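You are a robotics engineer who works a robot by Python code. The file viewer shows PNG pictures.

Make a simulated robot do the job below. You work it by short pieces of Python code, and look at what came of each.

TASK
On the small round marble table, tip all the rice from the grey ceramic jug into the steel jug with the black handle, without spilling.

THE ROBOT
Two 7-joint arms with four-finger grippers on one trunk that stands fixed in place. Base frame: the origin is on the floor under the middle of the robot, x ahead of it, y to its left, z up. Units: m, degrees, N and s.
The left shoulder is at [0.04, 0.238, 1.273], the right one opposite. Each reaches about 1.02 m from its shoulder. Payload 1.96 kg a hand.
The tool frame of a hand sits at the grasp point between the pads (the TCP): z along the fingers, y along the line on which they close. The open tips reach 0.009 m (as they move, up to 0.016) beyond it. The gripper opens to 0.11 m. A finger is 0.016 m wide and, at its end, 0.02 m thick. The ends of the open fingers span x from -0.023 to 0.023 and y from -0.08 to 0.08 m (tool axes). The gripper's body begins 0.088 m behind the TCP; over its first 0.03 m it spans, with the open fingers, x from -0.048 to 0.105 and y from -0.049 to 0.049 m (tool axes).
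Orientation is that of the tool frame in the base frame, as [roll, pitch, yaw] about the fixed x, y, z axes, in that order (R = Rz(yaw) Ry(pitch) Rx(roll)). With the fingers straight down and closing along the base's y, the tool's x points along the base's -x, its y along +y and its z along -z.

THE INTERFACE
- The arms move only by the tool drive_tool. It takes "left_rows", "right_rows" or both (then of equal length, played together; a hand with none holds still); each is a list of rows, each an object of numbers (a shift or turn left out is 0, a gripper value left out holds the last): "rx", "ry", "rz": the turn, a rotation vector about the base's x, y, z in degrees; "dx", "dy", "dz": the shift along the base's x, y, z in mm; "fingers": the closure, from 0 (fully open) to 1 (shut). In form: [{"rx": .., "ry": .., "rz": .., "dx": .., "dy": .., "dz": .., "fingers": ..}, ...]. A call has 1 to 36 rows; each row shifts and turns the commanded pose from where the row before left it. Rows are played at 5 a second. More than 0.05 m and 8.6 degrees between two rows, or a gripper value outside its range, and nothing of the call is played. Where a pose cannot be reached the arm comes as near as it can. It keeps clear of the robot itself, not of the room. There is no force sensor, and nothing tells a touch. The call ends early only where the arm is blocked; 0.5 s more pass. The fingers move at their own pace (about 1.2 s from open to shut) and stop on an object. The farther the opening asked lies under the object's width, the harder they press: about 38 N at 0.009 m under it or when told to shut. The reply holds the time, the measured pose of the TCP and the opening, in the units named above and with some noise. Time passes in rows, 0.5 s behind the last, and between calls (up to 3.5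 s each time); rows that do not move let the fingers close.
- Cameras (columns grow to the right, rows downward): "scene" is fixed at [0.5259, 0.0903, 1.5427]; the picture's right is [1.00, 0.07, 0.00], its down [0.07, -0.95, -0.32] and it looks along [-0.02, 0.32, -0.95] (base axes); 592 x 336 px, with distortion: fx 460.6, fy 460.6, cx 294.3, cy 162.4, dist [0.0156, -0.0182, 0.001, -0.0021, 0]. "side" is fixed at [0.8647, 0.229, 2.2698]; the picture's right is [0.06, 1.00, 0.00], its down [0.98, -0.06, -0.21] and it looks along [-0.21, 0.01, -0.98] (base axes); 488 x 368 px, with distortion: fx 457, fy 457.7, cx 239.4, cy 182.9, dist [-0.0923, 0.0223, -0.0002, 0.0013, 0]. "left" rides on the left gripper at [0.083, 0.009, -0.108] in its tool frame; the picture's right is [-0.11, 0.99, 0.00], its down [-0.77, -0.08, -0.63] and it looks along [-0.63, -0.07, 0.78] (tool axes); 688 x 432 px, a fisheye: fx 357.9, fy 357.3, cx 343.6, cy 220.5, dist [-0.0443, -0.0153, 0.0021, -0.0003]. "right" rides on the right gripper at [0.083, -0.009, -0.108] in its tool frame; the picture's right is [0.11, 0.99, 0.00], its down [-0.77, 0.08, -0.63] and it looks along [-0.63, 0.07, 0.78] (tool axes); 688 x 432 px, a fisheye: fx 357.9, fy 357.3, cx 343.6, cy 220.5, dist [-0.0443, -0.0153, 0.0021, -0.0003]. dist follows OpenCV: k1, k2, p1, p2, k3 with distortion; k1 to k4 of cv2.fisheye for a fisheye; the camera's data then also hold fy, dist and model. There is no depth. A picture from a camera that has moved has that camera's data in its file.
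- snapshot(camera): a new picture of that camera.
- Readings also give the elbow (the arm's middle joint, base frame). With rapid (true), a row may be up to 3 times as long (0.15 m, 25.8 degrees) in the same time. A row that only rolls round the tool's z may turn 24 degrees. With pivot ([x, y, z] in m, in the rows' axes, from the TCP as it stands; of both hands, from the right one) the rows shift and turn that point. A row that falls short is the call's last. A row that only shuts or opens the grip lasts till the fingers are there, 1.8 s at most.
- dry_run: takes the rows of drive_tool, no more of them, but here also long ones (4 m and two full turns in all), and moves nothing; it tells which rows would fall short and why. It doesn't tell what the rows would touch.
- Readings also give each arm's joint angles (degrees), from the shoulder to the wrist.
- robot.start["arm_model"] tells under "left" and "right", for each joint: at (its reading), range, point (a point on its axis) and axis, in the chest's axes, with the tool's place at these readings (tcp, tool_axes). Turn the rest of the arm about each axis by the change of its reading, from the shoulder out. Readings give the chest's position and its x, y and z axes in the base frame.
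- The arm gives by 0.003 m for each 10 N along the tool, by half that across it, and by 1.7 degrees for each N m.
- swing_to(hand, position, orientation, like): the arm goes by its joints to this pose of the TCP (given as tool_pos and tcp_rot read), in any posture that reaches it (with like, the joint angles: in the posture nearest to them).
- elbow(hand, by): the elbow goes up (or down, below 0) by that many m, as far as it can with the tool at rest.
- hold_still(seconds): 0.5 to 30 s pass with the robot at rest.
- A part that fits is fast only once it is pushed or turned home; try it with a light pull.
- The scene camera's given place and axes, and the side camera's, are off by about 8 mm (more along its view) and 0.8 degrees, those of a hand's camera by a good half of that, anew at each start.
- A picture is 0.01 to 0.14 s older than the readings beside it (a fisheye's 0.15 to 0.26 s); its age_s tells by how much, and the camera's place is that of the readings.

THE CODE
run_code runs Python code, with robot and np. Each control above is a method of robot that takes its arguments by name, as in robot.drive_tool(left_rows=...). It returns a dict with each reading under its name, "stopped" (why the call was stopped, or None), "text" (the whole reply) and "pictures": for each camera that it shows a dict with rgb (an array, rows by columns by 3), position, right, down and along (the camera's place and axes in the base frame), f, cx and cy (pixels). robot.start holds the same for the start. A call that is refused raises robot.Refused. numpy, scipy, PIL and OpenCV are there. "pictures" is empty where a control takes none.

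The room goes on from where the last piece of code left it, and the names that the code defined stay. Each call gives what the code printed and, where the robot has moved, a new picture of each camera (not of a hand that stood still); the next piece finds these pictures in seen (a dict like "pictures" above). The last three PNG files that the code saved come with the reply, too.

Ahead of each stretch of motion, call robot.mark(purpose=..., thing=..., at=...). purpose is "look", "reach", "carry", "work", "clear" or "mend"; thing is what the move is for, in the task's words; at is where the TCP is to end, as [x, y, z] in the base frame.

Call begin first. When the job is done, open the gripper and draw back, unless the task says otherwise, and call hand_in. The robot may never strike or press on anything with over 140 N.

Request:
begin()

```text
The code runs in /workdir/runs/start0.
t: 0.0
left_tool_pos: [0.3763, 0.4446, 0.9808]
left_tcp_rot: [-180.0, 0.0, -152.1]
left_opening: 0.1099
left_joint angles: [28.1, 78.7, -32.5, 130.3, 117.7, -114.4, 111.4]
left_elbow: [0.1151, 0.6676, 1.1945]
right_tool_pos: [0.602, -0.0, 0.9562]
right_tcp_rot: [-180.0, 0.1, -152.1]
right_opening: 0.1102
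right_joint angles: [79.3, 14.7, -87.4, 87.9, 114.6, -108.7, 80.0]
right_elbow: [0.4676, -0.3182, 1.1924]
chest position: [0.0003, 0.001, 1.2725]
chest axes: [[1.0, 0.0, 0.0], [0.0, 1.0, 0.0], [0.0, 0.0, 1.0]]
at 0 s; pictures: scene, right, left, side
```

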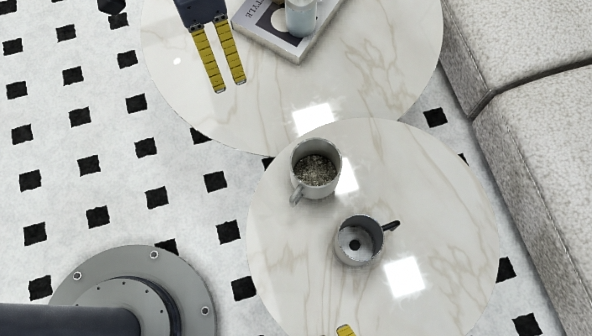

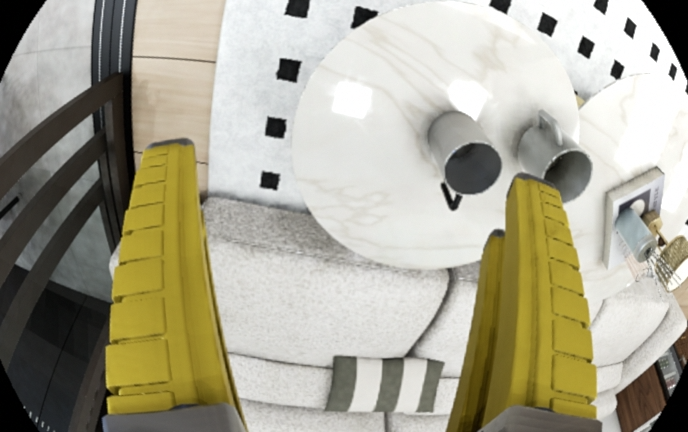

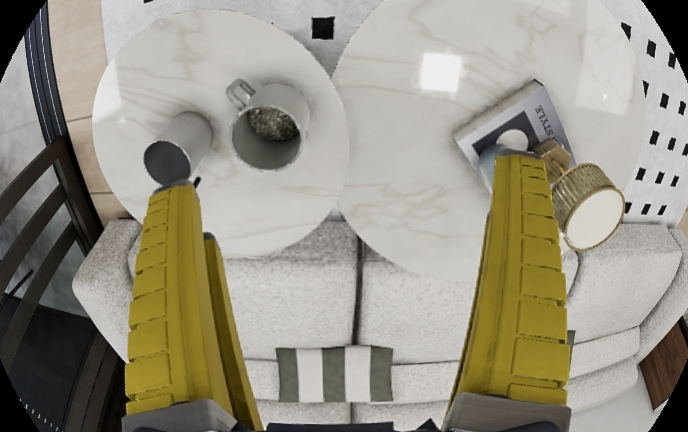

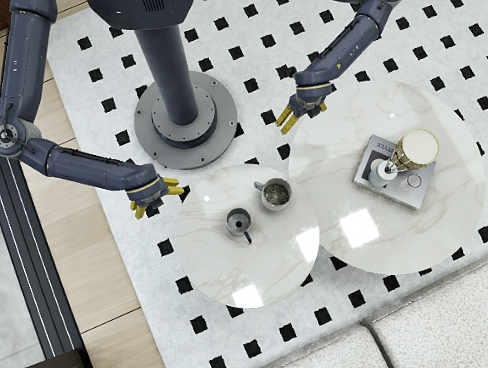

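```python
import cv2, pickle
from PIL import Image
S=robot.start
print(S.keys())
for k,v in S['pictures'].items():
    print(k,{a:(b if a!='rgb' else b.shape) for a,b in v.items()})
print(S['arm_model'])
def crop(img,x0,y0,x1,y1,s,name):
    im=Image.fromarray(img[y0:y1,x0:x1]).resize(((x1-x0)*s,(y1-y0)*s),Image.BICUBIC); im.save(name)
P=S['pictures']
crop(P['scene']['rgb'],270,120,420,285,6,'a.png')
crop(P['side']['rgb'],205,160,315,260,9,'b.png')
crop(P['left']['rgb'],120,60,330,210,5,'c.png')
```

```text
dict_keys(['stopped', 'text', 't', 'left_tool_pos', 'left_tcp_rot', 'left_opening', 'left_joint angles', 'left_elbow', 'right_tool_pos', 'right_tcp_rot', 'right_opening', 'right_joint angles', 'right_elbow', 'chest position', 'chest axes', 'pictures', 'arm_model'])
scene {'position': array([0.5259, 0.0903, 1.5427]), 'right': array([0.9977, 0.0685, 0.    ]), 'down': array([ 0.065 , -0.946 , -0.3176]), 'along': array([-0.0218,  0.3168, -0.9482]), 'f': 460.6, 'cx': 294.3, 'cy': 162.4, 'fy': 460.6, 'dist': array([ 0.0156, -0.0182,  0.001 , -0.0021,  0.    ]), 'model': 'radial', 'age_s': 0.118, 'rgb': (336, 592, 3)}
right {'position': array([ 0.532 , -0.046 ,  1.0642]), 'right': array([-0.5585,  0.8295,  0.001 ]), 'down': array([0.6452, 0.4338, 0.6289]), 'along': array([ 0.5213,  0.3519, -0.7774]), 'f': 357.9, 'cx': 343.6, 'cy': 220.5, 'fy': 357.3, 'dist': array([-0.0443, -0.0153,  0.0021, -0.0003]), 'model': 'fisheye', 'age_s': 0.223, 'rgb': (432, 688, 3)}
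left {'position': array([0.2988, 0.4147, 1.0888]), 'right': array([-0.3713,  0.9285, -0.0011]), 'down': array([0.7202, 0.2887, 0.6309]), 'along': array([ 0.5861,  0.2335, -0.7759]), 'f': 357.9, 'cx': 343.6, 'cy': 220.5, 'fy': 357.3, 'dist': array([-0.0443, -0.0153,  0.0021, -0.0003]), 'model': 'fisheye', 'age_s': 0.223, 'rgb': (432, 688, 3)}
side {'position': array([0.8647, 0.229 , 2.2698]), 'right': array([0.0594, 0.9982, 0.    ]), 'down': array([ 0.9754, -0.0581, -0.2126]), 'along': array([-0.2122,  0.0126, -0.9771]), 'f': 457.0, 'cx': 239.4, 'cy': 182.9, 'fy': 457.7, 'dist': array([-0.0923,  0.0223, -0.0002,  0.0013,  0.    ]), 'model': 'radial', 'age_s': 0.061, 'rgb': (368, 488, 3)}
{'left': {'at': [28.06, 78.68, -32.46, 130.25, 117.7, -114.45, 111.45], 'range': [[-66.0, 170.0], [-23.0, 147.0], [-147.0, 147.0], [2.0, 144.0], [-164.0, 164.0], [-164.0, 164.0], [-172.0, 172.0]], 'point': [[0.04, 0.1611, 0.0], [0.04, 0.2383, 0.0], [0.0523, 0.3685, -0.023], [0.1137, 0.6687, -0.0789], [0.2139, 0.6128, -0.0781], [0.3768, 0.446, -0.064], [0.3768, 0.446, -0.119]], 'axis': [[0.0, -1.0, 0.0], [0.8825, 0.0, 0.4704], [-0.0923, -0.9805, 0.1732], [-0.0844, -0.1656, -0.9826], [-0.6976, 0.714, -0.0604], [-0.8605, -0.0978, 0.5], [-0.0002, 0.0002, 1.0]], 'slides': [False, False, False, False, False, False, False], 'tcp': [0.3769, 0.446, -0.2918], 'tool_axes': [[-0.8835, -0.4685, -0.0001], [-0.4685, 0.8835, -0.0003], [0.0002, -0.0002, -1.0]]}, 'right': {'at': [79.33, 14.73, -87.43, 87.91, 114.56, -108.71, 80.03], 'range': [[-66.0, 170.0], [-23.0, 147.0], [-147.0, 147.0], [2.0, 144.0], [-164.0, 164.0], [-164.0, 164.0], [-172.0, 172.0]], 'point': [[0.04, -0.1611, 0.0], [0.04, -0.2383, 0.0], [0.1662, -0.2721, -0.0238], [0.4691, -0.3189, -0.0793], [0.5324, -0.2233, -0.0863], [0.6006, 0.0, -0.0885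], [0.6007, 0.0, -0.1435]], 'axis': [[0.0, -1.0, 0.0], [-0.1851, 0.0, -0.9827], [0.9504, -0.2542, -0.179], [0.1737, -0.0434, 0.9838], [0.2923, 0.9563, -0.0094], [0.8244, 0.2661, -0.4996], [0.0007, 0.0, -1.0]], 'slides': [False, False, False, False, False, False, False], 'tcp': [0.6008, 0.0, -0.3163], 'tool_axes': [[-0.884, -0.4674, -0.0006], [-0.4674, 0.884, -0.0003], [0.0007, 0.0, -1.0]]}}
at 0 s; pictures: a.png, b.png, c.png
```

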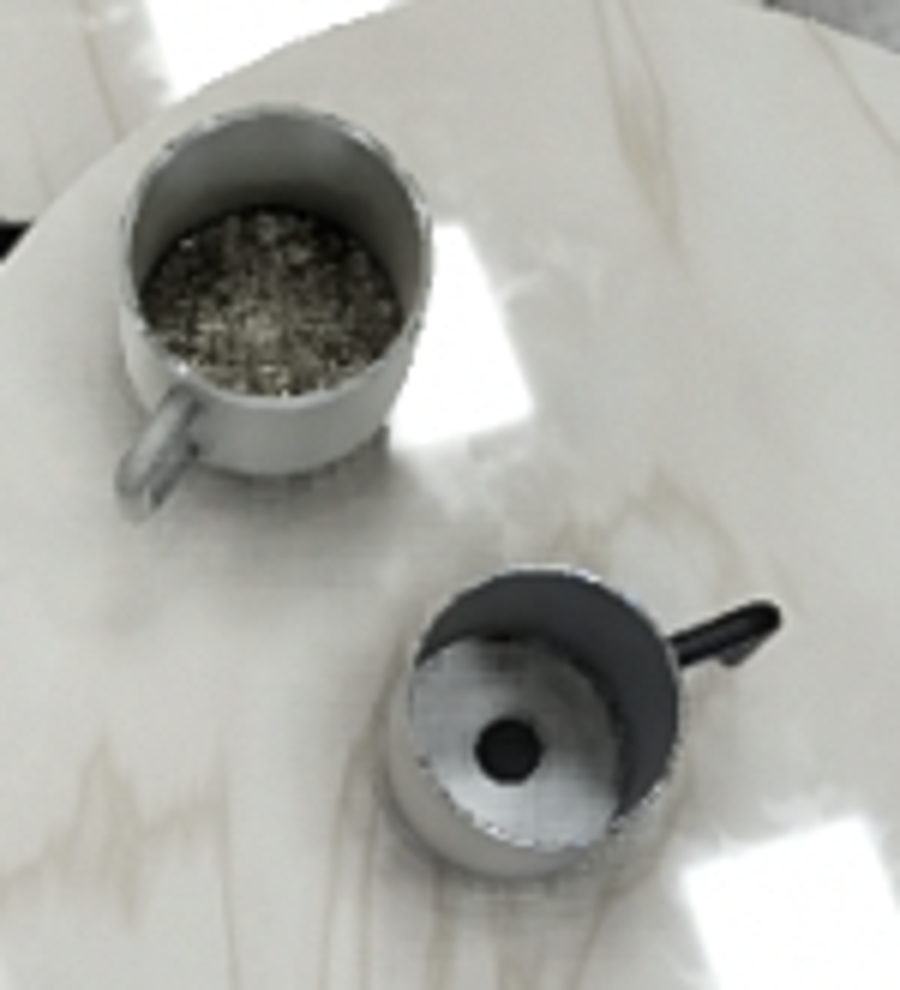

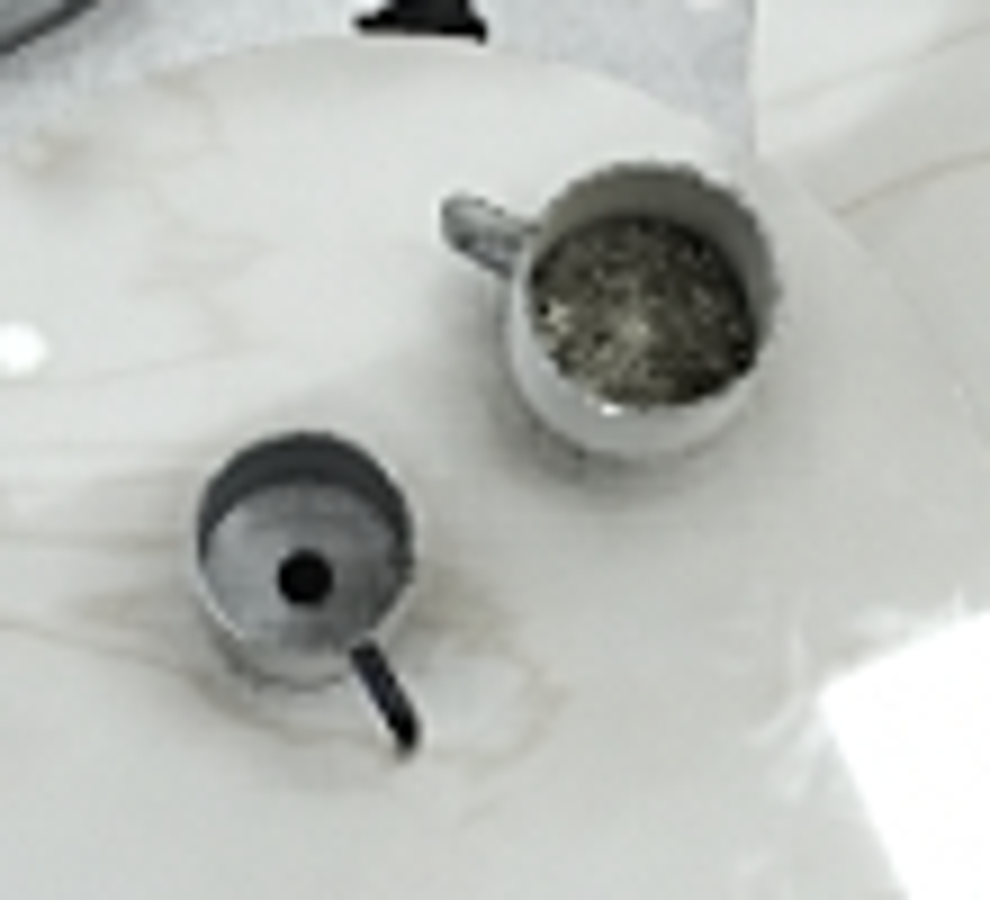

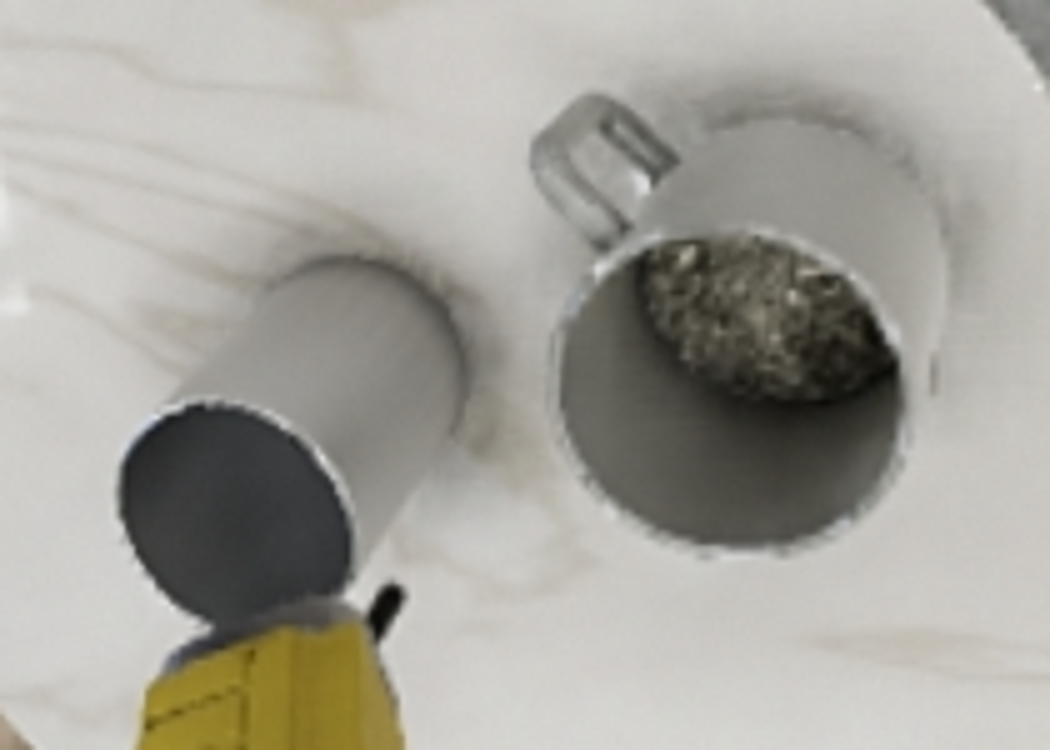

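```python
from scipy.spatial.transform import Rotation as Rot
from scipy.optimize import least_squares
def proj(c,X):
    X=np.atleast_2d(X)-c['position']
    Rm=np.array([c['right'],c['down'],c['along']])
    q=X@Rm.T
    d=c['dist']
    if c['model']=='fisheye':
        r=np.hypot(q[:,0],q[:,1]); th=np.arctan2(r,q[:,2])
        td=th*(1+d[0]*th**2+d[1]*th**4+d[2]*th**6+d[3]*th**8)
        x=q[:,0]/np.maximum(r,1e-9)*td; y=q[:,1]/np.maximum(r,1e-9)*td
    else:
        a=q[:,0]/q[:,2]; b=q[:,1]/q[:,2]; r2=a*a+b*b
        k=1+d[0]*r2+d[1]*r2**2+d[4]*r2**3
        x=a*k+2*d[2]*a*b+d[3]*(r2+2*a*a); y=b*k+d[2]*(r2+2*b*b)+2*d[3]*a*b
    return np.stack([c['f']*x+c['cx'],c['fy']*y+c['cy']],1)
def ray(c,uv):
    K=np.array([[c['f'],0,c['cx']],[0,c['fy'],c['cy']],[0,0,1]])
    p=np.array(uv,float).reshape(-1,1,2)
    if c['model']=='fisheye': n=cv2.fisheye.undistortPoints(p,K,np.array(c['dist'],float).reshape(4,1))
    else: n=cv2.undistortPoints(p,K,np.array(c['dist'],float))
    n=n.reshape(-1,2)
    d=n[:,:1]*c['right']+n[:,1:]*c['down']+c['along']
    return d/np.linalg.norm(d,axis=1,keepdims=True)
def tri(obs):
    A=np.zeros((3,3));b=np.zeros(3)
    for c,uv in obs:
        d=ray(c,uv)[0];M=np.eye(3)-np.outer(d,d);A+=M;b+=M@c['position']
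    X=np.linalg.solve(A,b)
    return X,[np.round(proj(c,X)[0]-uv,1) for c,uv in obs]
def onz(c,uv,z):
    d=ray(c,uv); t=(z-c['position'][2])/d[:,2]
    return c['position']+d*t[:,None]
crop(P['right']['rgb'],410,90,610,230,5,'a.png')
Image.fromarray(P['side']['rgb']).resize((488*3,368*3),Image.BICUBIC).save('b.png')
Image.fromarray(P['scene']['rgb']).resize((592*2,336*2),Image.BICUBIC).save('c.png')
def cp(x0,y0,s,u,v): return np.array([x0+(u+.5)/s-.5,y0+(v+.5)/s-.5])
print('grey rim',tri([(P['scene'],cp(270,120,6,277,255)),(P['side'],cp(205,160,9,650,288)),(P['left'],cp(120,60,5,732,392))]))
print('steel rim',tri([(P['scene'],cp(270,120,6,547,708)),(P['side'],cp(205,160,9,305,540)),(P['left'],cp(120,60,5,236,515))]))
```

```text
grey rim (array([0.54793314, 0.39176471, 0.63007076]), [array([-1. ,  3.2]), array([ 1.9, -0.4]), array([-0.9,  1.8])])
steel rim (array([0.64409195, 0.24286026, 0.62811854]), [array([-1.7,  2.5]), array([1.2, 0.2]), array([-0.1,  1.6])])
at 0 s; pictures: a.png, b.png, c.png
```

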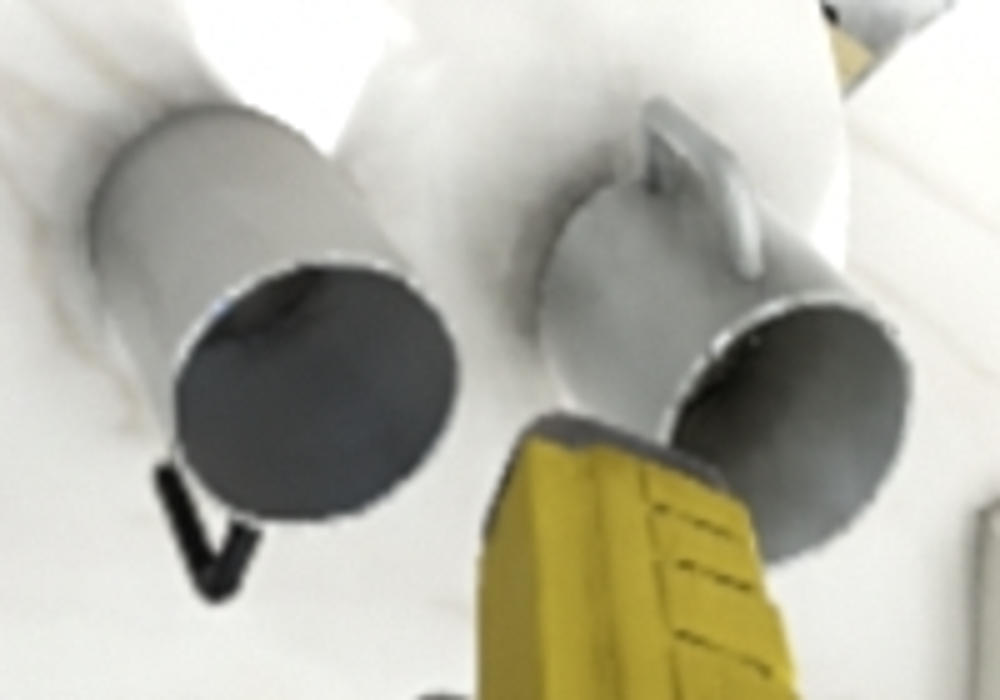

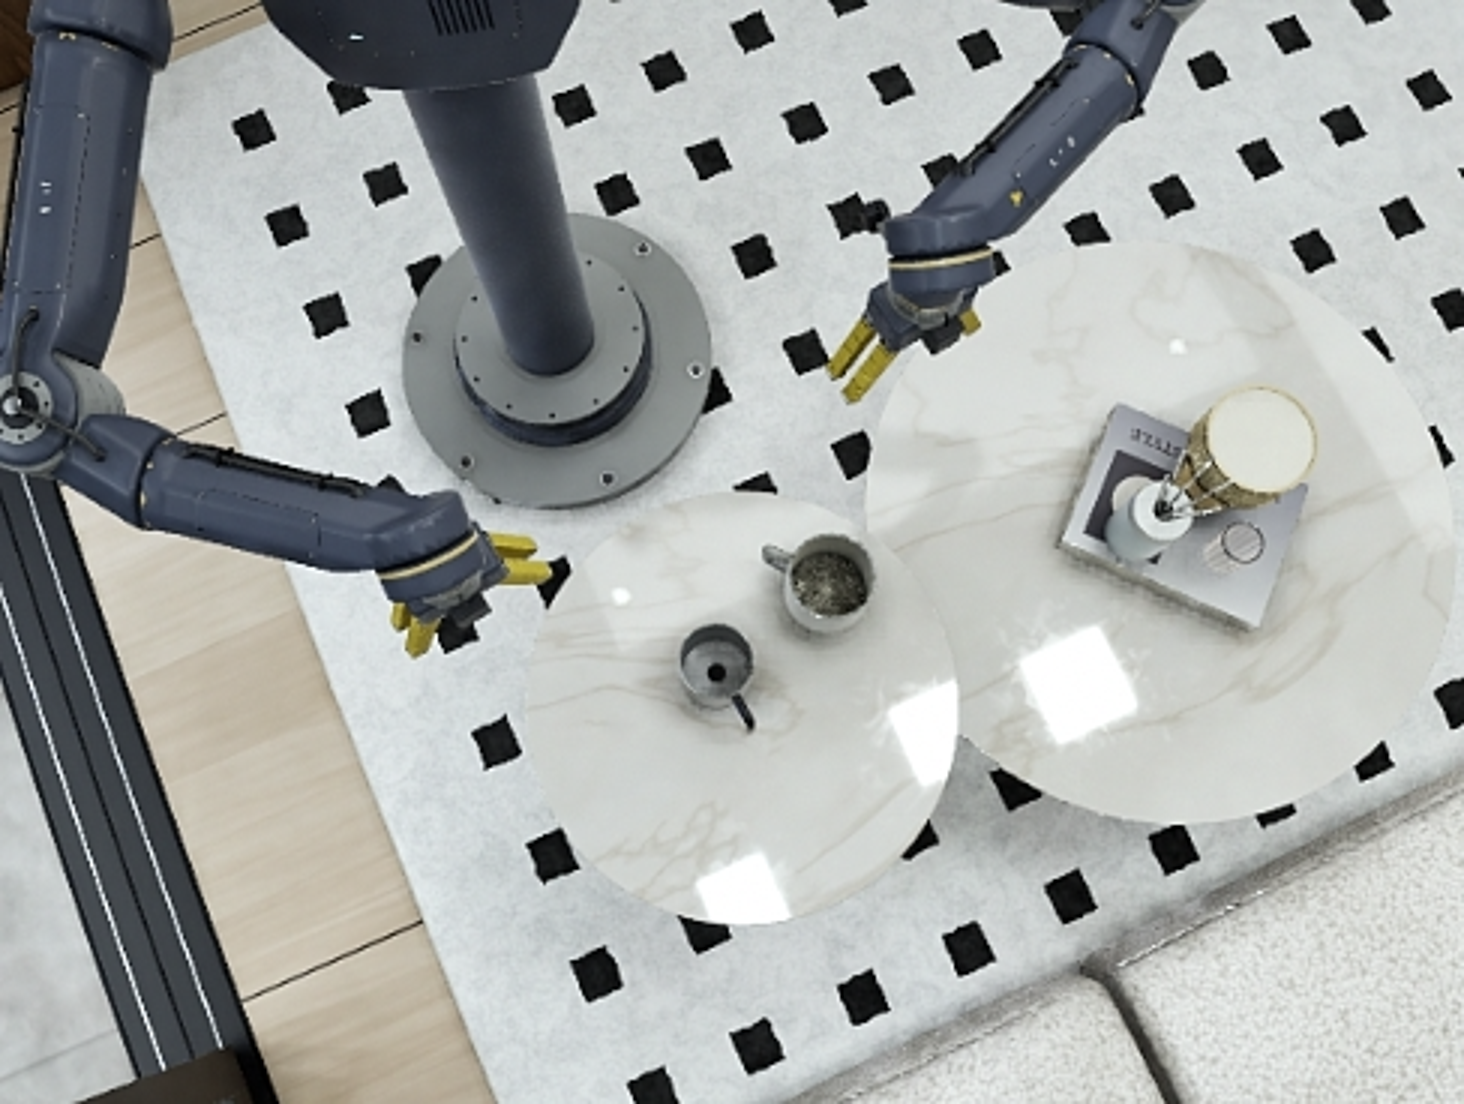

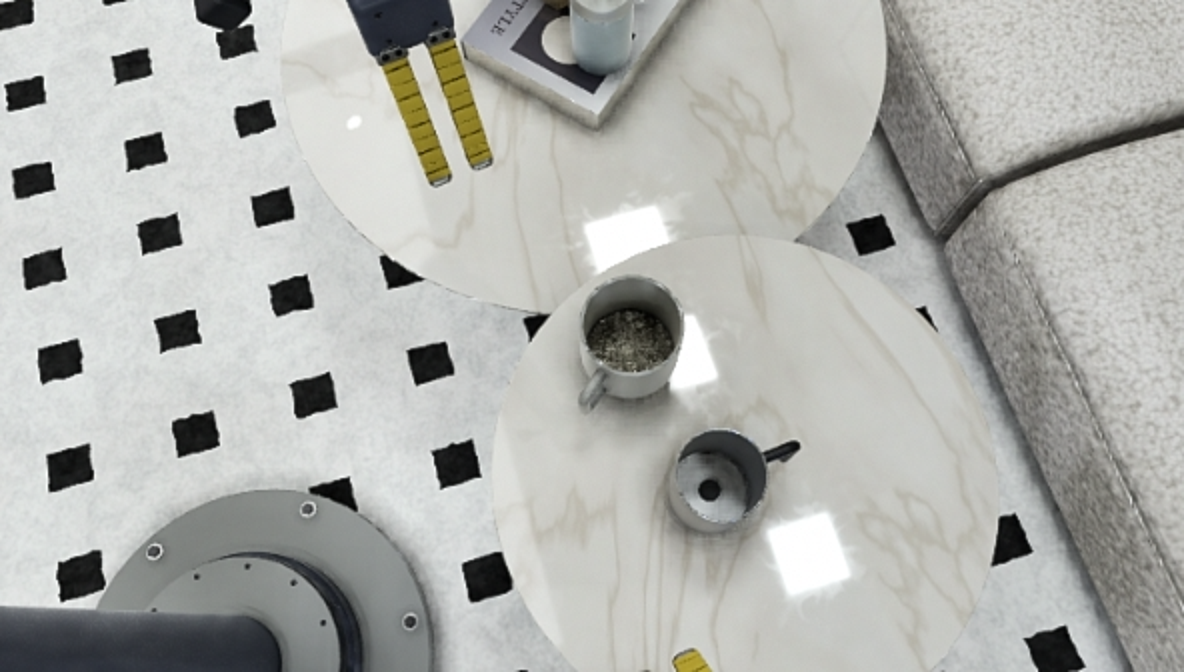

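```python
def snap(cam,n=6):
    ims=[];cs=[]
    for i in range(n):
        c=robot.snapshot(camera=cam)['pictures'][cam]; ims.append(c['rgb'].astype(float)); cs.append(c)
    c=dict(cs[-1]); c['rgb']=np.clip(np.mean(ims,0),0,255).astype(np.uint8)
    for k in ['position','right','down','along']: c[k]=np.mean([x[k] for x in cs],0)
    return c
C0={k:snap(k) for k in ['scene','side','left','right']}
for k in C0: print(k,C0[k]['position'],C0[k]['along'])
def circ(x,y,z,r,n=90):
    a=np.linspace(0,2*np.pi,n,endpoint=False)
    return np.stack([x+r*np.cos(a),y+r*np.sin(a),np.full(n,z)],1)
def over(c,curves,box,s,name,cols=None):
    x0,y0,x1,y1=box
    im=cv2.resize(c['rgb'][y0:y1,x0:x1],None,fx=s,fy=s,interpolation=cv2.INTER_CUBIC)
    im=np.ascontiguousarray(im)
    for i,X in enumerate(curves):
        uv=(proj(c,X)-[x0,y0]+.5)*s-.5
        col=[(255,0,0),(0,200,0),(0,0,255),(255,0,255),(0,200,200),(255,128,0)][i%6]
        for p in uv:
            if np.all(np.abs(p)<5000): cv2.circle(im,(int(round(p[0])),int(round(p[1]))),1,col,-1)
    Image.fromarray(im).save(name); return im
over(C0['scene'],[],(270,120,420,285),6,'a.png')
Image.fromarray(C0['left']['rgb']).resize((688*2,432*2),Image.BICUBIC).save('b.png')
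Image.fromarray(C0['right']['rgb']).resize((688*2,432*2),Image.BICUBIC).save('c.png')
```

```text
scene [0.5259 0.0903 1.5427] [-0.0218  0.3168 -0.9482]
side [0.8647 0.229  2.2698] [-0.2122  0.0126 -0.9771]
left [0.2988 0.4147 1.0888] [ 0.5861  0.2335 -0.7759]
right [ 0.532  -0.046   1.0642] [ 0.5213  0.3519 -0.7774]
at 0 s; pictures: a.png, b.png, c.png
```

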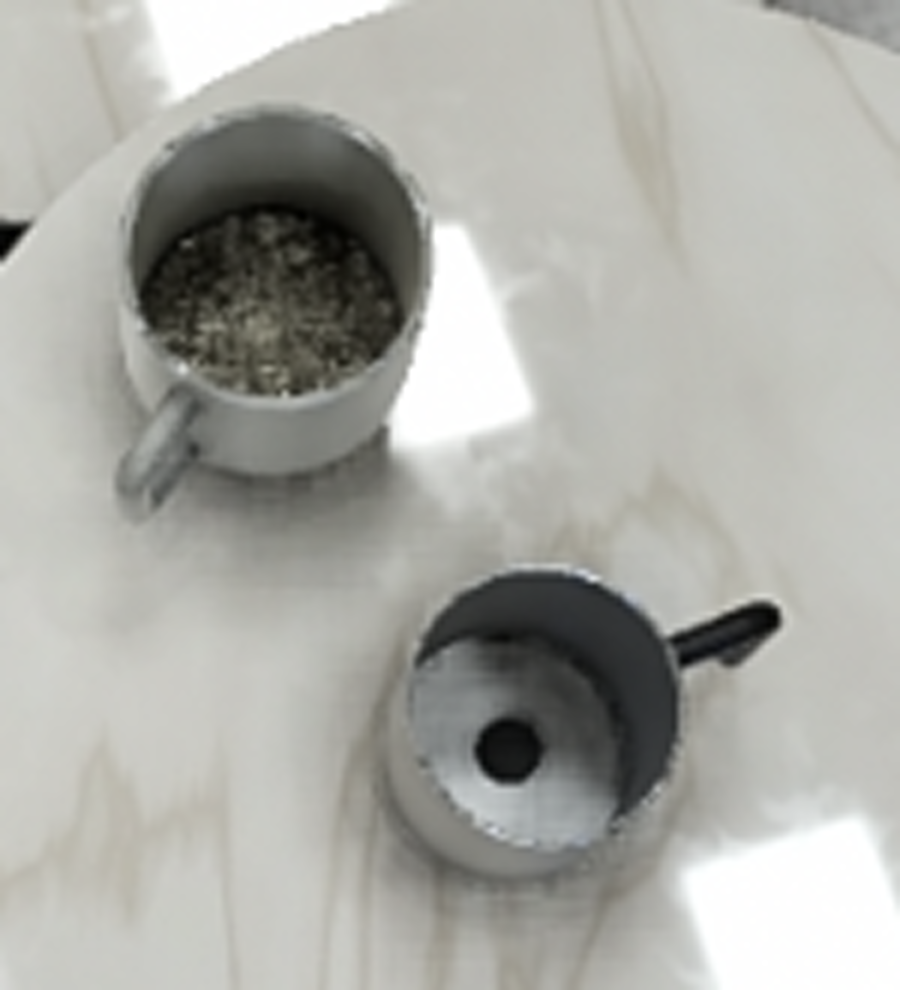

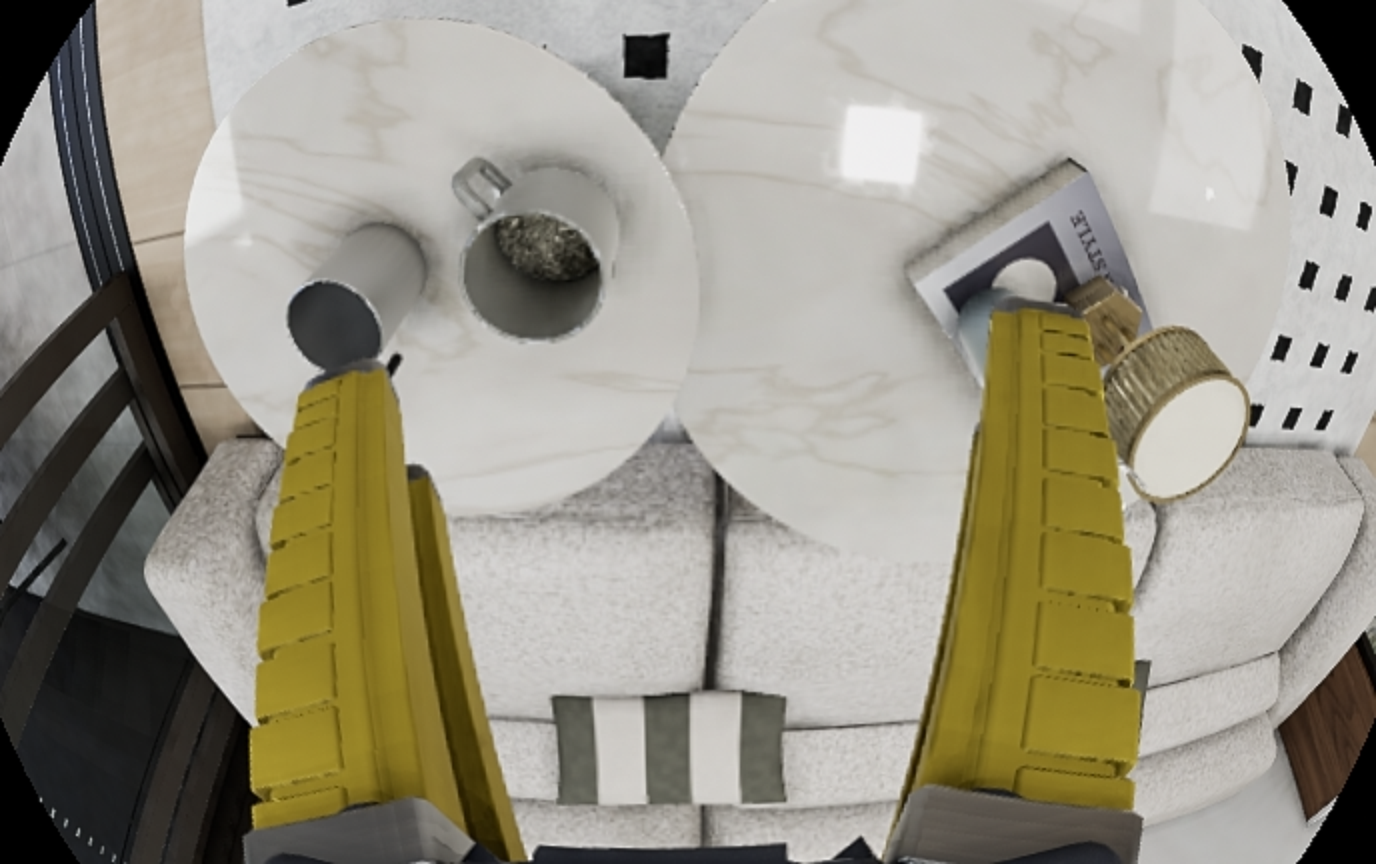

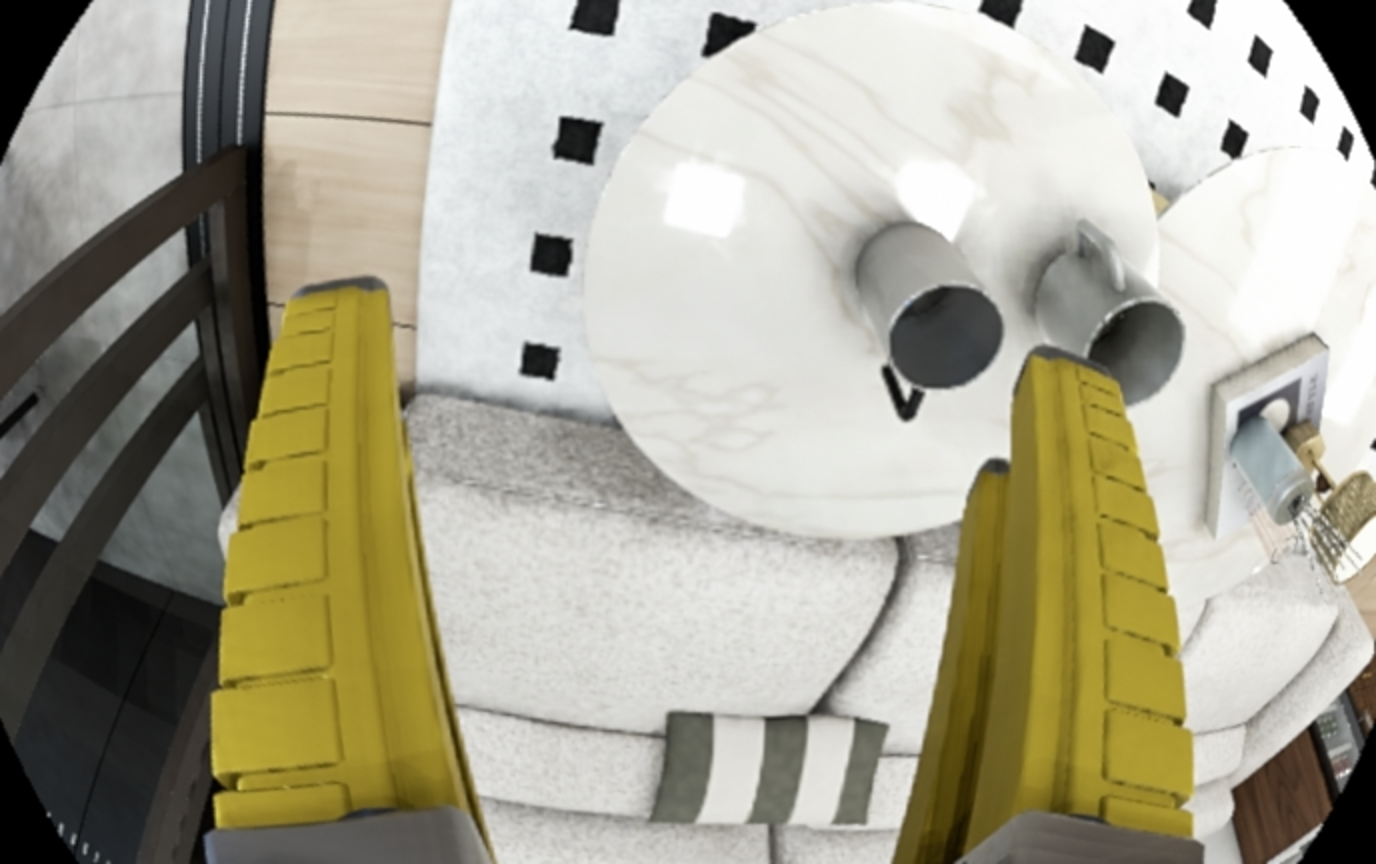

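```python
from scipy import ndimage as ndi
def blobs(c):
    g=c['rgb'].astype(float).mean(2)
    m=g<75
    lab,n=ndi.label(m); out=[]
    for i in range(1,n+1):
        mm=lab==i; a=mm.sum()
        if a<25 or a>700: continue
        ys,xs=np.nonzero(mm)
        if xs.min()<2 or ys.min()<2 or xs.max()>g.shape[1]-3 or ys.max()>g.shape[0]-3: continue
        ring=ndi.binary_dilation(mm,iterations=5)&~ndi.binary_dilation(mm,iterations=2)
        if g[ring].min()<140: continue
        X=onz(c,np.stack([xs,ys],1),0.005)
        ar=cv2.contourArea(cv2.convexHull((X[:,:2]*1000).astype(np.float32)))
        out.append((xs.mean(),ys.mean(),ar,*onz(c,[xs.mean(),ys.mean()],0.005)[0,:2]))
    return np.array(out)
B={k:blobs(C0[k]) for k in C0}
np.set_printoptions(precision=4,suppress=True,linewidth=160)
for k in B: print(k);print(B[k])
```

```text
scene
[[  65.5607   32.4979 4020.1308   -0.4275    1.0729]
 [  12.2955   46.3239 3950.2977   -0.6158    0.9981]
 [ 126.7752   58.7636 4099.6986   -0.1715    0.9746]
 [  72.1642   75.3796 4185.8548   -0.3612    0.8902]
 [  16.2968   89.5724 4093.6381   -0.5529    0.8177]
 [ 135.899   103.4074 4201.7887   -0.1042    0.7922]
 [  79.3421  116.5164 4310.9292   -0.2984    0.7262]
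 [ 435.0314  116.9623 4530.6898    0.9902    0.8135]
 [  21.6302  134.0257 4169.7138   -0.4882    0.6447]
 [ 198.0914  136.4514 2326.5471    0.14      0.6784]
 [ 145.3471  147.2611 4098.3509   -0.0406    0.6246]
 [  88.6394  164.8061 4315.5431   -0.2264    0.5463]
 [  29.5452  180.0508 4262.6088   -0.4172    0.4778]
 [ 214.6948  180.9913 4217.5794    0.2198    0.5173]
 [ 156.313   197.41   4370.0003    0.0281    0.4457]
 [  97.3018  216.5302 4317.464    -0.1587    0.3668]
 [ 227.8889  231.5556 4381.5968    0.2856    0.3454]
 [  34.3975  233.5114 4321.8911   -0.3547    0.2963]
 [ 504.6906  269.7906 3304.4091    1.2014    0.283 ]
 [ 243.0248  288.1648 4319.5139    0.3554    0.1669]]
side
[[ 250.3162   10.2393 4020.103    -0.6104    0.3776]
 [ 429.3619   11.2762 3762.4345   -0.5587    1.395 ]
 [ 326.2051   16.0171 3889.8776   -0.5512    0.7995]
 [ 220.7652   23.2087 3773.8096   -0.5383    0.2083]
 [ 402.2679   23.0804 3773.0235   -0.4887    1.2254]
 [ 296.8739   27.6303 3871.9679   -0.4864    0.6282]
 [ 475.6881   29.6972 3827.0568   -0.433     1.6461]
 [ 267.9274   40.621  3922.9251   -0.4149    0.4617]
 [ 447.3455   41.4091 3858.3227   -0.3651    1.466 ]
 [  84.25     43.1167 3897.1339   -0.4696   -0.555 ]
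 [ 235.6905   52.5238 3810.6407   -0.3531    0.2809]
 [ 419.5439   52.6491 3654.8608   -0.3021    1.2947]
 [ 127.9106   60.8293 4059.6431   -0.3427   -0.309 ]
 [ 390.175    64.9167 3741.5983   -0.2353    1.1185]
 [ 466.8448   72.1724 3818.8081   -0.1744    1.544 ]
 [  95.2205   74.7638 3866.378    -0.2728   -0.4885]
 [ 361.7981   76.25   3083.294    -0.1757    0.953 ]
 [ 437.1301   83.1382 3812.5521   -0.1166    1.3638]
 [ 250.8603   84.9926 3979.7906   -0.157     0.3509]
 [ 108.2889  104.5185 3974.2845   -0.0947   -0.4142]
 [ 458.9118  113.7941  872.1445    0.0648    1.4551]
 [ 122.4345  137.5034 3950.9713    0.0947   -0.3376]
 [ 480.0526  148.5263 1002.5391    0.2632    1.5379]
 [ 283.8222  151.0074 3426.4758    0.2187    0.4968]
 [ 252.6078  161.1176 1221.1808    0.263     0.3326]
 [ 165.1988  247.1265 4025.6251    0.675    -0.1274]
 [ 457.631   253.8571 1952.6255    0.8005    1.3273]
 [ 424.766   271.2979 1042.9244    0.8737    1.1468]
 [ 307.0476  280.0635 1420.3744    0.8756    0.5584]
 [ 390.6854  282.4326 4085.1923    0.9151    0.9689]
 [ 183.7391  284.788  4229.9189    0.8626   -0.0425]
 [ 356.381   298.4868 4195.4577    0.9796    0.7911]
 [ 234.4917  310.9667 2524.7753    1.0003    0.1969]
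 [ 322.3368  315.8238 4141.4635    1.0498    0.6178]
 [ 198.5026  324.2564 4277.5684    1.0529    0.0209]
 [ 287.2251  332.178  4143.4949    1.1148    0.4428]
 [ 251.9798  348.3889 4286.361     1.1791    0.2697]]
left
[[ 322.4137   27.969  4300.5679    0.4593    0.4103]
 [ 626.2727   29.5227 2319.0367   -0.1499    1.3888]
 [ 650.9554   48.2321 3794.4111   -0.1969    1.5711]
 [ 645.2653   86.9184 1601.3537   -0.0254    1.647 ]
 [ 663.9213  100.6067 3993.423    -0.0688    1.823 ]
 [ 681.6377  107.5652 3929.1746   -0.1482    1.999 ]
 [ 653.9012  137.3827 3657.1112    0.1163    1.8959]
 [ 671.3125  143.625  3486.9724    0.0501    2.0736]
 [ 640.36    173.5867 3460.1739    0.3113    1.9644]
 [ 659.2623  177.5082 3627.9755    0.2429    2.1505]
 [ 674.3556  181.1333 3337.082     0.1781    2.3305]
 [ 645.6271  208.5085 3675.3045    0.4334    2.2226]
 [ 661.5854  209.878  2960.3021    0.367     2.4018]]
right
[[ 362.0976   15.8815 2569.569     0.5876    0.0563]
 [ 546.7764   24.2967 3579.1698    0.2014    0.5218]
 [ 629.5812   27.8034 3085.3396   -0.125     0.8026]
 [ 585.3763   47.0309 3641.4221    0.1309    0.6966]
 [ 654.3171   51.8659 2771.7316   -0.1948    0.9884]
 [ 288.0779   69.6432 4007.5979    0.8496   -0.0327]
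 [ 616.6232   69.8623 3368.6355    0.0635    0.8782]
 [ 672.4737   70.9298 2338.9282   -0.2626    1.1581]
 [ 275.3662  127.2862 3749.3424    1.0422    0.0313]
 [ 269.3792  180.1833 3637.2791    1.2363    0.1112]]
at 0 s; pictures: none, as the robot has not moved
```

```python
names=['scene','side','left','right']
# floor matches
good={k:B[k][(B[k][:,2]>3300)] for k in B}
groups=[]
for k in names:
    for r in good[k]:
        for g in groups:
            if np.hypot(*(g['xy']-r[3:5]))<0.06: g['obs'].append((k,r[:2])); break
        else: groups.append({'xy':r[3:5],'obs':[(k,r[:2])]})
groups=[g for g in groups if len(g['obs'])>1]
print(len(groups),[[o[0] for o in g['obs']] for g in groups])
def pts(x0,y0,s,L): return np.array([cp(x0,y0,s,*p) for p in L])
obs={ # circle name -> cam -> pixel points
'grim':{'scene':pts(270,120,6,[(280,106),(200,127),(143,190),(127,260),(147,333),(205,386),(280,401),(355,378),(413,313),(427,245),(405,175),(350,124)]),
 'side':pts(205,160,9,[(650,163),(570,188),(530,243),(522,300),(555,372),(640,412),(730,385),(775,310),(765,235),(720,183)]),
 'left':pts(120,60,5,[(740,229),(660,238),(597,275),(556,345),(558,420),(610,500),(700,549),(780,549),(860,510),(906,435),(897,340),(835,264)]),
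 'right':pts(410,90,5,[(820,298),(750,318),(695,370),(668,430),(880,325),(909,380),(897,455),(850,520),(790,560)])},
'srim':{'scene':pts(270,120,6,[(545,568),(470,590),(423,645),(409,705),(428,778),(480,828),(550,848),(620,828),(672,765),(683,705),(665,635),(612,585)]),
 'side':pts(205,160,9,[(305,431),(235,458),(198,520),(205,590),(260,640),(320,650),(390,610),(416,545),(395,475),(350,440)]),
 'left':pts(120,60,5,[(215,401),(150,420),(119,480),(130,545),(175,605),(280,420),(330,470),(355,540),(348,585)]),
 'right':pts(410,90,5,[(340,259),(260,280),(200,330),(173,400),(190,470),(250,515),(320,521),(400,487),(450,420),(457,355),(420,285)])},
'table':{'scene':pts(0,0,2,[(740,235),(660,245),(560,303),(515,370),(494,470),(505,570),(555,665),(830,252),(905,298),(970,380),(1000,490),(985,590),(935,665)]),
 'side':pts(0,0,3,[(735,491),(660,505),(580,560),(535,635),(527,720),(560,820),(640,895),(745,924),(850,895),(925,820),(958,715),(935,610),(850,520)]),
 'left':pts(0,0,2,[(420,18),(330,35),(250,100),(200,190),(185,260),(205,345),(250,415),(510,35),(600,87),(665,165),(698,270),(685,380),(640,445),(560,497)]),
 'right':pts(0,0,2,[(880,3),(780,20),(690,75),(620,160),(587,260),(595,370),(650,460),(740,518),(850,539),(940,528),(1010,25),(1090,90),(1140,170)])},
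'sbase':{'left':pts(120,60,5,[(300,270),(345,256),(400,272),(450,320),(467,380)]),
 'right':pts(410,90,5,[(92,230),(110,170),(160,120),(220,105),(275,120)]),
 'scene':pts(270,120,6,[(392,760),(420,825),(470,865),(530,877)])},
'gbase':{'left':pts(120,60,5,[(715,130),(790,117),(860,135),(915,185)]),
 'right':pts(410,90,5,[(540,310),(555,245),(600,192)]),
 'scene':pts(270,120,6,[(220,467),(280,475),(340,458)])}}
def adj(c,p):
    c=dict(c); R=Rot.from_rotvec(p[3:6]); c['position']=c['position']+p[:3]
    for k in ['right','down','along']: c[k]=R.apply(c[k])
    return c
def cres(c,uv,x,y,z,r):
    X=onz(c,uv,z); v=X[:,:2]-[x,y]; v/=np.linalg.norm(v,axis=1,keepdims=True)
    Y=np.c_[[x,y]+v*r,np.full(len(v),z)]
    T=Y+np.c_[-v[:,1],v[:,0],np.zeros(len(v))]*1e-4
    a=proj(c,Y); t=proj(c,T)-a; t/=np.linalg.norm(t,axis=1,keepdims=True)
    e=uv-a; return e[:,0]*t[:,1]-e[:,1]*t[:,0]
x0=np.r_[np.zeros(24),[.548,.392,.63,.052],[.644,.243,.63,.046],[.67,.25,.5,.29],[.046,.05],0.005,np.concatenate([g['xy'] for g in groups])]
def unpack(x):
    cams={k:adj(C0[k],x[6*i:6*i+6]) for i,k in enumerate(names)}
    ci={'grim':x[24:28],'srim':x[28:32],'table':x[32:36],'sbase':[x[28],x[29],x[34],x[36]],'gbase':[x[24],x[25],x[34],x[37]]}
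    return cams,ci
def res(x):
    cams,ci=unpack(x); r=[]
    for i,k in enumerate(names):
        s=1 if i<2 else .55
        r+= [x[6*i:6*i+3]/(0.005*s), x[6*i+3:6*i+6]/(np.radians(.5)*s)]
    for n,o in obs.items():
        for k,uv in o.items(): r.append(cres(cams[k],uv,*ci[n])/(0.5 if 'rim' in n else 1.0))
    r.append([(x[38]-.006)/.005])
    for j,g in enumerate(groups):
        X=np.r_[x[39+2*j:41+2*j],x[38]]
        for k,uv in g['obs']: r.append((proj(cams[k],X)[0]-uv)/0.4)
    return np.concatenate(r)
sol=least_squares(res,x0,loss='soft_l1',x_scale=0.01)
x=sol.x; CA,CI=unpack(x); print(np.sqrt(np.mean(sol.fun**2)))
cov=np.linalg.inv(sol.jac.T@sol.jac); sd=np.sqrt(np.diag(cov))
for i,k in enumerate(names): print(k,x[6*i:6*i+3],np.degrees(x[6*i+3:6*i+6]))
print(CI, x[38]); print(sd[24:39])
cur=[circ(*v) for v in CI.values()]
over(CA['scene'],cur,(270,120,420,285),6,'a.png');over(CA['left'],cur,(120,60,330,210),5,'b.png');over(CA['right'],cur,(410,90,610,230),5,'c.png');
```

```text
11 [['scene', 'side'], ['scene', 'side'], ['scene', 'side'], ['scene', 'side'], ['scene', 'side', 'right'], ['scene', 'side'], ['scene', 'side'], ['scene', 'side'], ['side', 'left'], ['side', 'right'], ['side', 'right']]
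0.9411205655750563
scene [ 0.0018  0.0006 -0.0119] [-0.2464  0.8119 -0.0681]
side [-0.0026 -0.0028  0.0057] [ 0.177   0.2989 -0.2181]
left [-0.0035  0.      0.0017] [-0.3064 -0.0481 -0.3268]
right [ 0.0045  0.0006 -0.0031] [-0.4262  0.2263  0.1629]
{'grim': array([0.5383, 0.3882, 0.6414, 0.052 ]), 'srim': array([0.6329, 0.2412, 0.6409, 0.0443]), 'table': array([0.6706, 0.2718, 0.5215, 0.2774]), 'sbase': [np.float64(0.6328770877394018), np.float64(0.241155470495163), np.float64(0.5215046642222859), np.float64(0.04235189311040027)], 'gbase': [np.float64(0.5383373173625239), np.float64(0.38818755013786327), np.float64(0.5215046642222859), np.float64(0.04676272230332543)]} 0.009323167579400816
[0.0039 0.0027 0.0033 0.0003 0.0039 0.0026 0.0033 0.0003 0.0043 0.0031 0.004  0.0014 0.0008 0.0011 0.0054]
at 0 s; pictures: a.png, b.png, c.png
```

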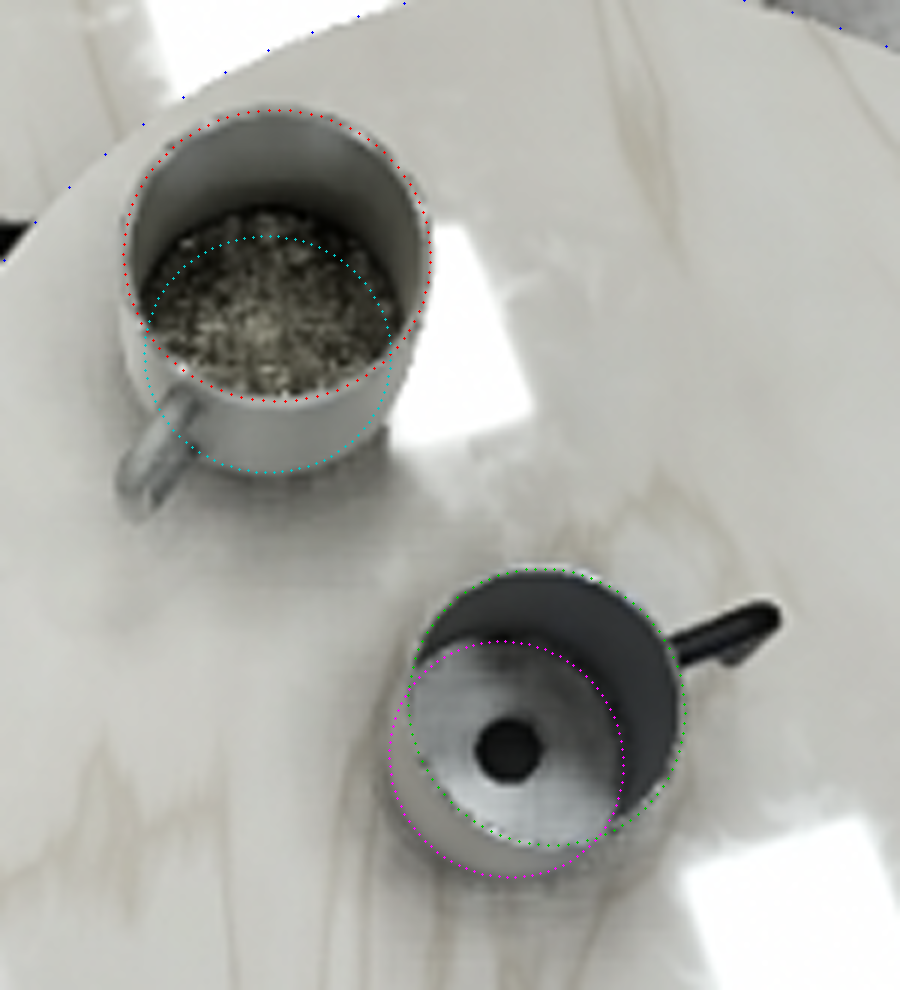

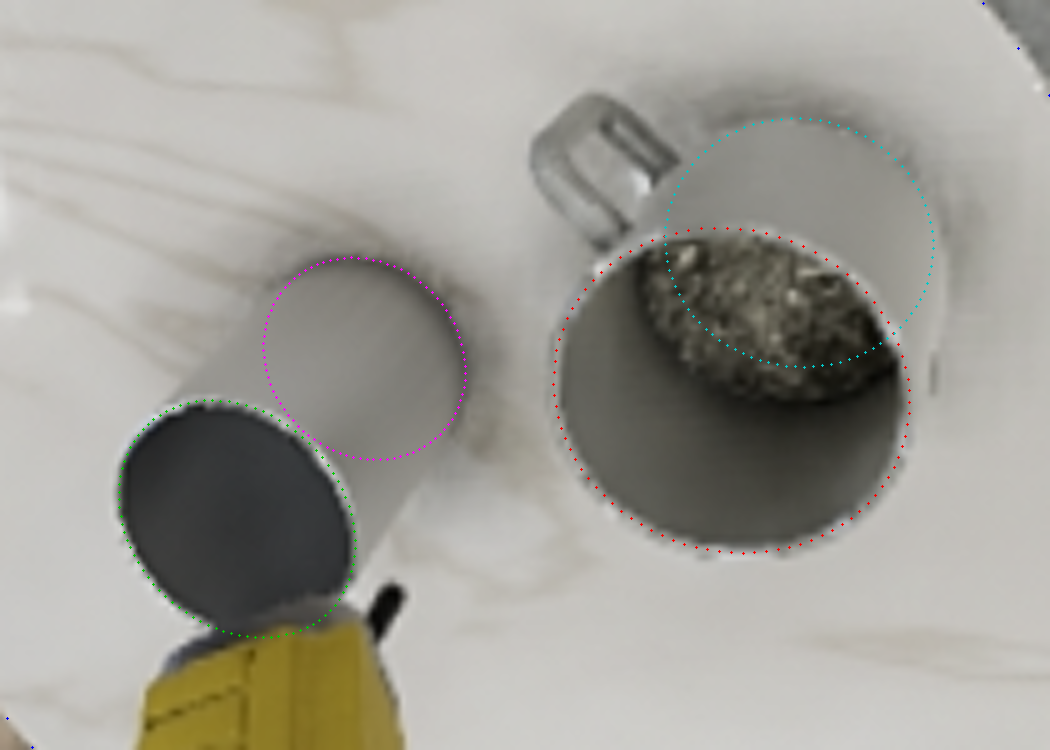

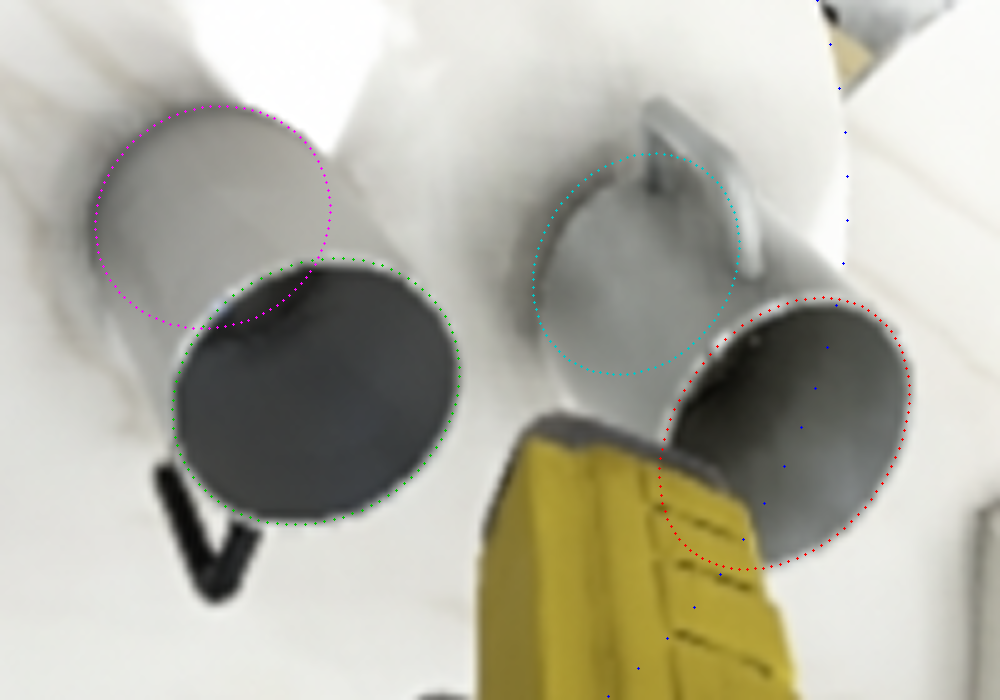

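```python
G=np.array([CI['grim'][0],CI['grim'][1]]); ZT=CI['table'][2]
H={'up_att':[(612,240),(752,272),(187,392)],'out_top':[(542,160),(722,165),(134,478)],'out_low':[(595,104),(657,110),(142,505)],'low_att':[(668,172),(657,185),(185,455)]}
for n,(l,r,s) in H.items():
    X,e=tri([(CA['left'],cp(120,60,5,*l)),(CA['right'],cp(410,90,5,*r)),(CA['scene'],cp(270,120,6,*s))])
    v=X[:2]-G; print(n,X,'r',np.linalg.norm(v),'ang',np.degrees(np.arctan2(v[1],v[0])),'h',X[2]-ZT,e)
for k,uv in [('left',pts(120,60,5,[(640,280),(670,345),(740,395),(810,403),(880,380)])),('scene',pts(270,120,6,[(150,280),(200,225),(265,204),(340,222),(395,285)]))]:
    for z in [.535,.545,.555,.565]:
        X=onz(CA[k],uv,z); print(k,z,np.linalg.norm(X[:,:2]-G,axis=1))
over(CA['left'],[],(215,68,275,128),15,'a.png');over(CA['right'],[],(520,100,580,160),15,'b.png');over(CA['scene'],[],(280,165,325,210),20,'c.png');
```

```text
up_att [0.5106 0.3416 0.6235] r 0.054216664807784094 ang -120.82768138567083 h 0.10203019579691963 [array([0.3, 0.4]), array([0.1, 0. ]), array([-0.1,  0.4])]
out_top [0.4949 0.3127 0.6137] r 0.0871406288043409 ang -119.91302978738506 h 0.0921602970788038 [array([ 0.3, -0.8]), array([0.3, 1. ]), array([0.1, 0.5])]
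out_low [0.4948 0.315  0.5635] r 0.08515672768319439 ang -120.74963843453503 h 0.042043592817425535 [array([0.4, 0.7]), array([-0.1,  0.3]), array([-0.7,  0.5])]
low_att [0.5117 0.3403 0.5559] r 0.05476472839876481 ang -119.12303532722878 h 0.03442242959271702 [array([-0.9, -0.7]), array([-0.2, -0.8]), array([ 0.7, -1.3])]
left 0.535 [0.0534 0.0545 0.0555 0.0548 0.0541]
left 0.545 [0.0502 0.0497 0.0501 0.0501 0.0509]
left 0.555 [0.0473 0.045  0.0447 0.0454 0.0481]
left 0.565 [0.0448 0.0405 0.0393 0.041  0.0456]
scene 0.535 [0.0508 0.0531 0.055  0.0552 0.0531]
scene 0.545 [0.0492 0.0501 0.0515 0.0519 0.0511]
scene 0.555 [0.0478 0.0472 0.048  0.0487 0.0493]
scene 0.565 [0.0465 0.0444 0.0445 0.0455 0.0476]
at 0 s; pictures: a.png, b.png, c.png
```

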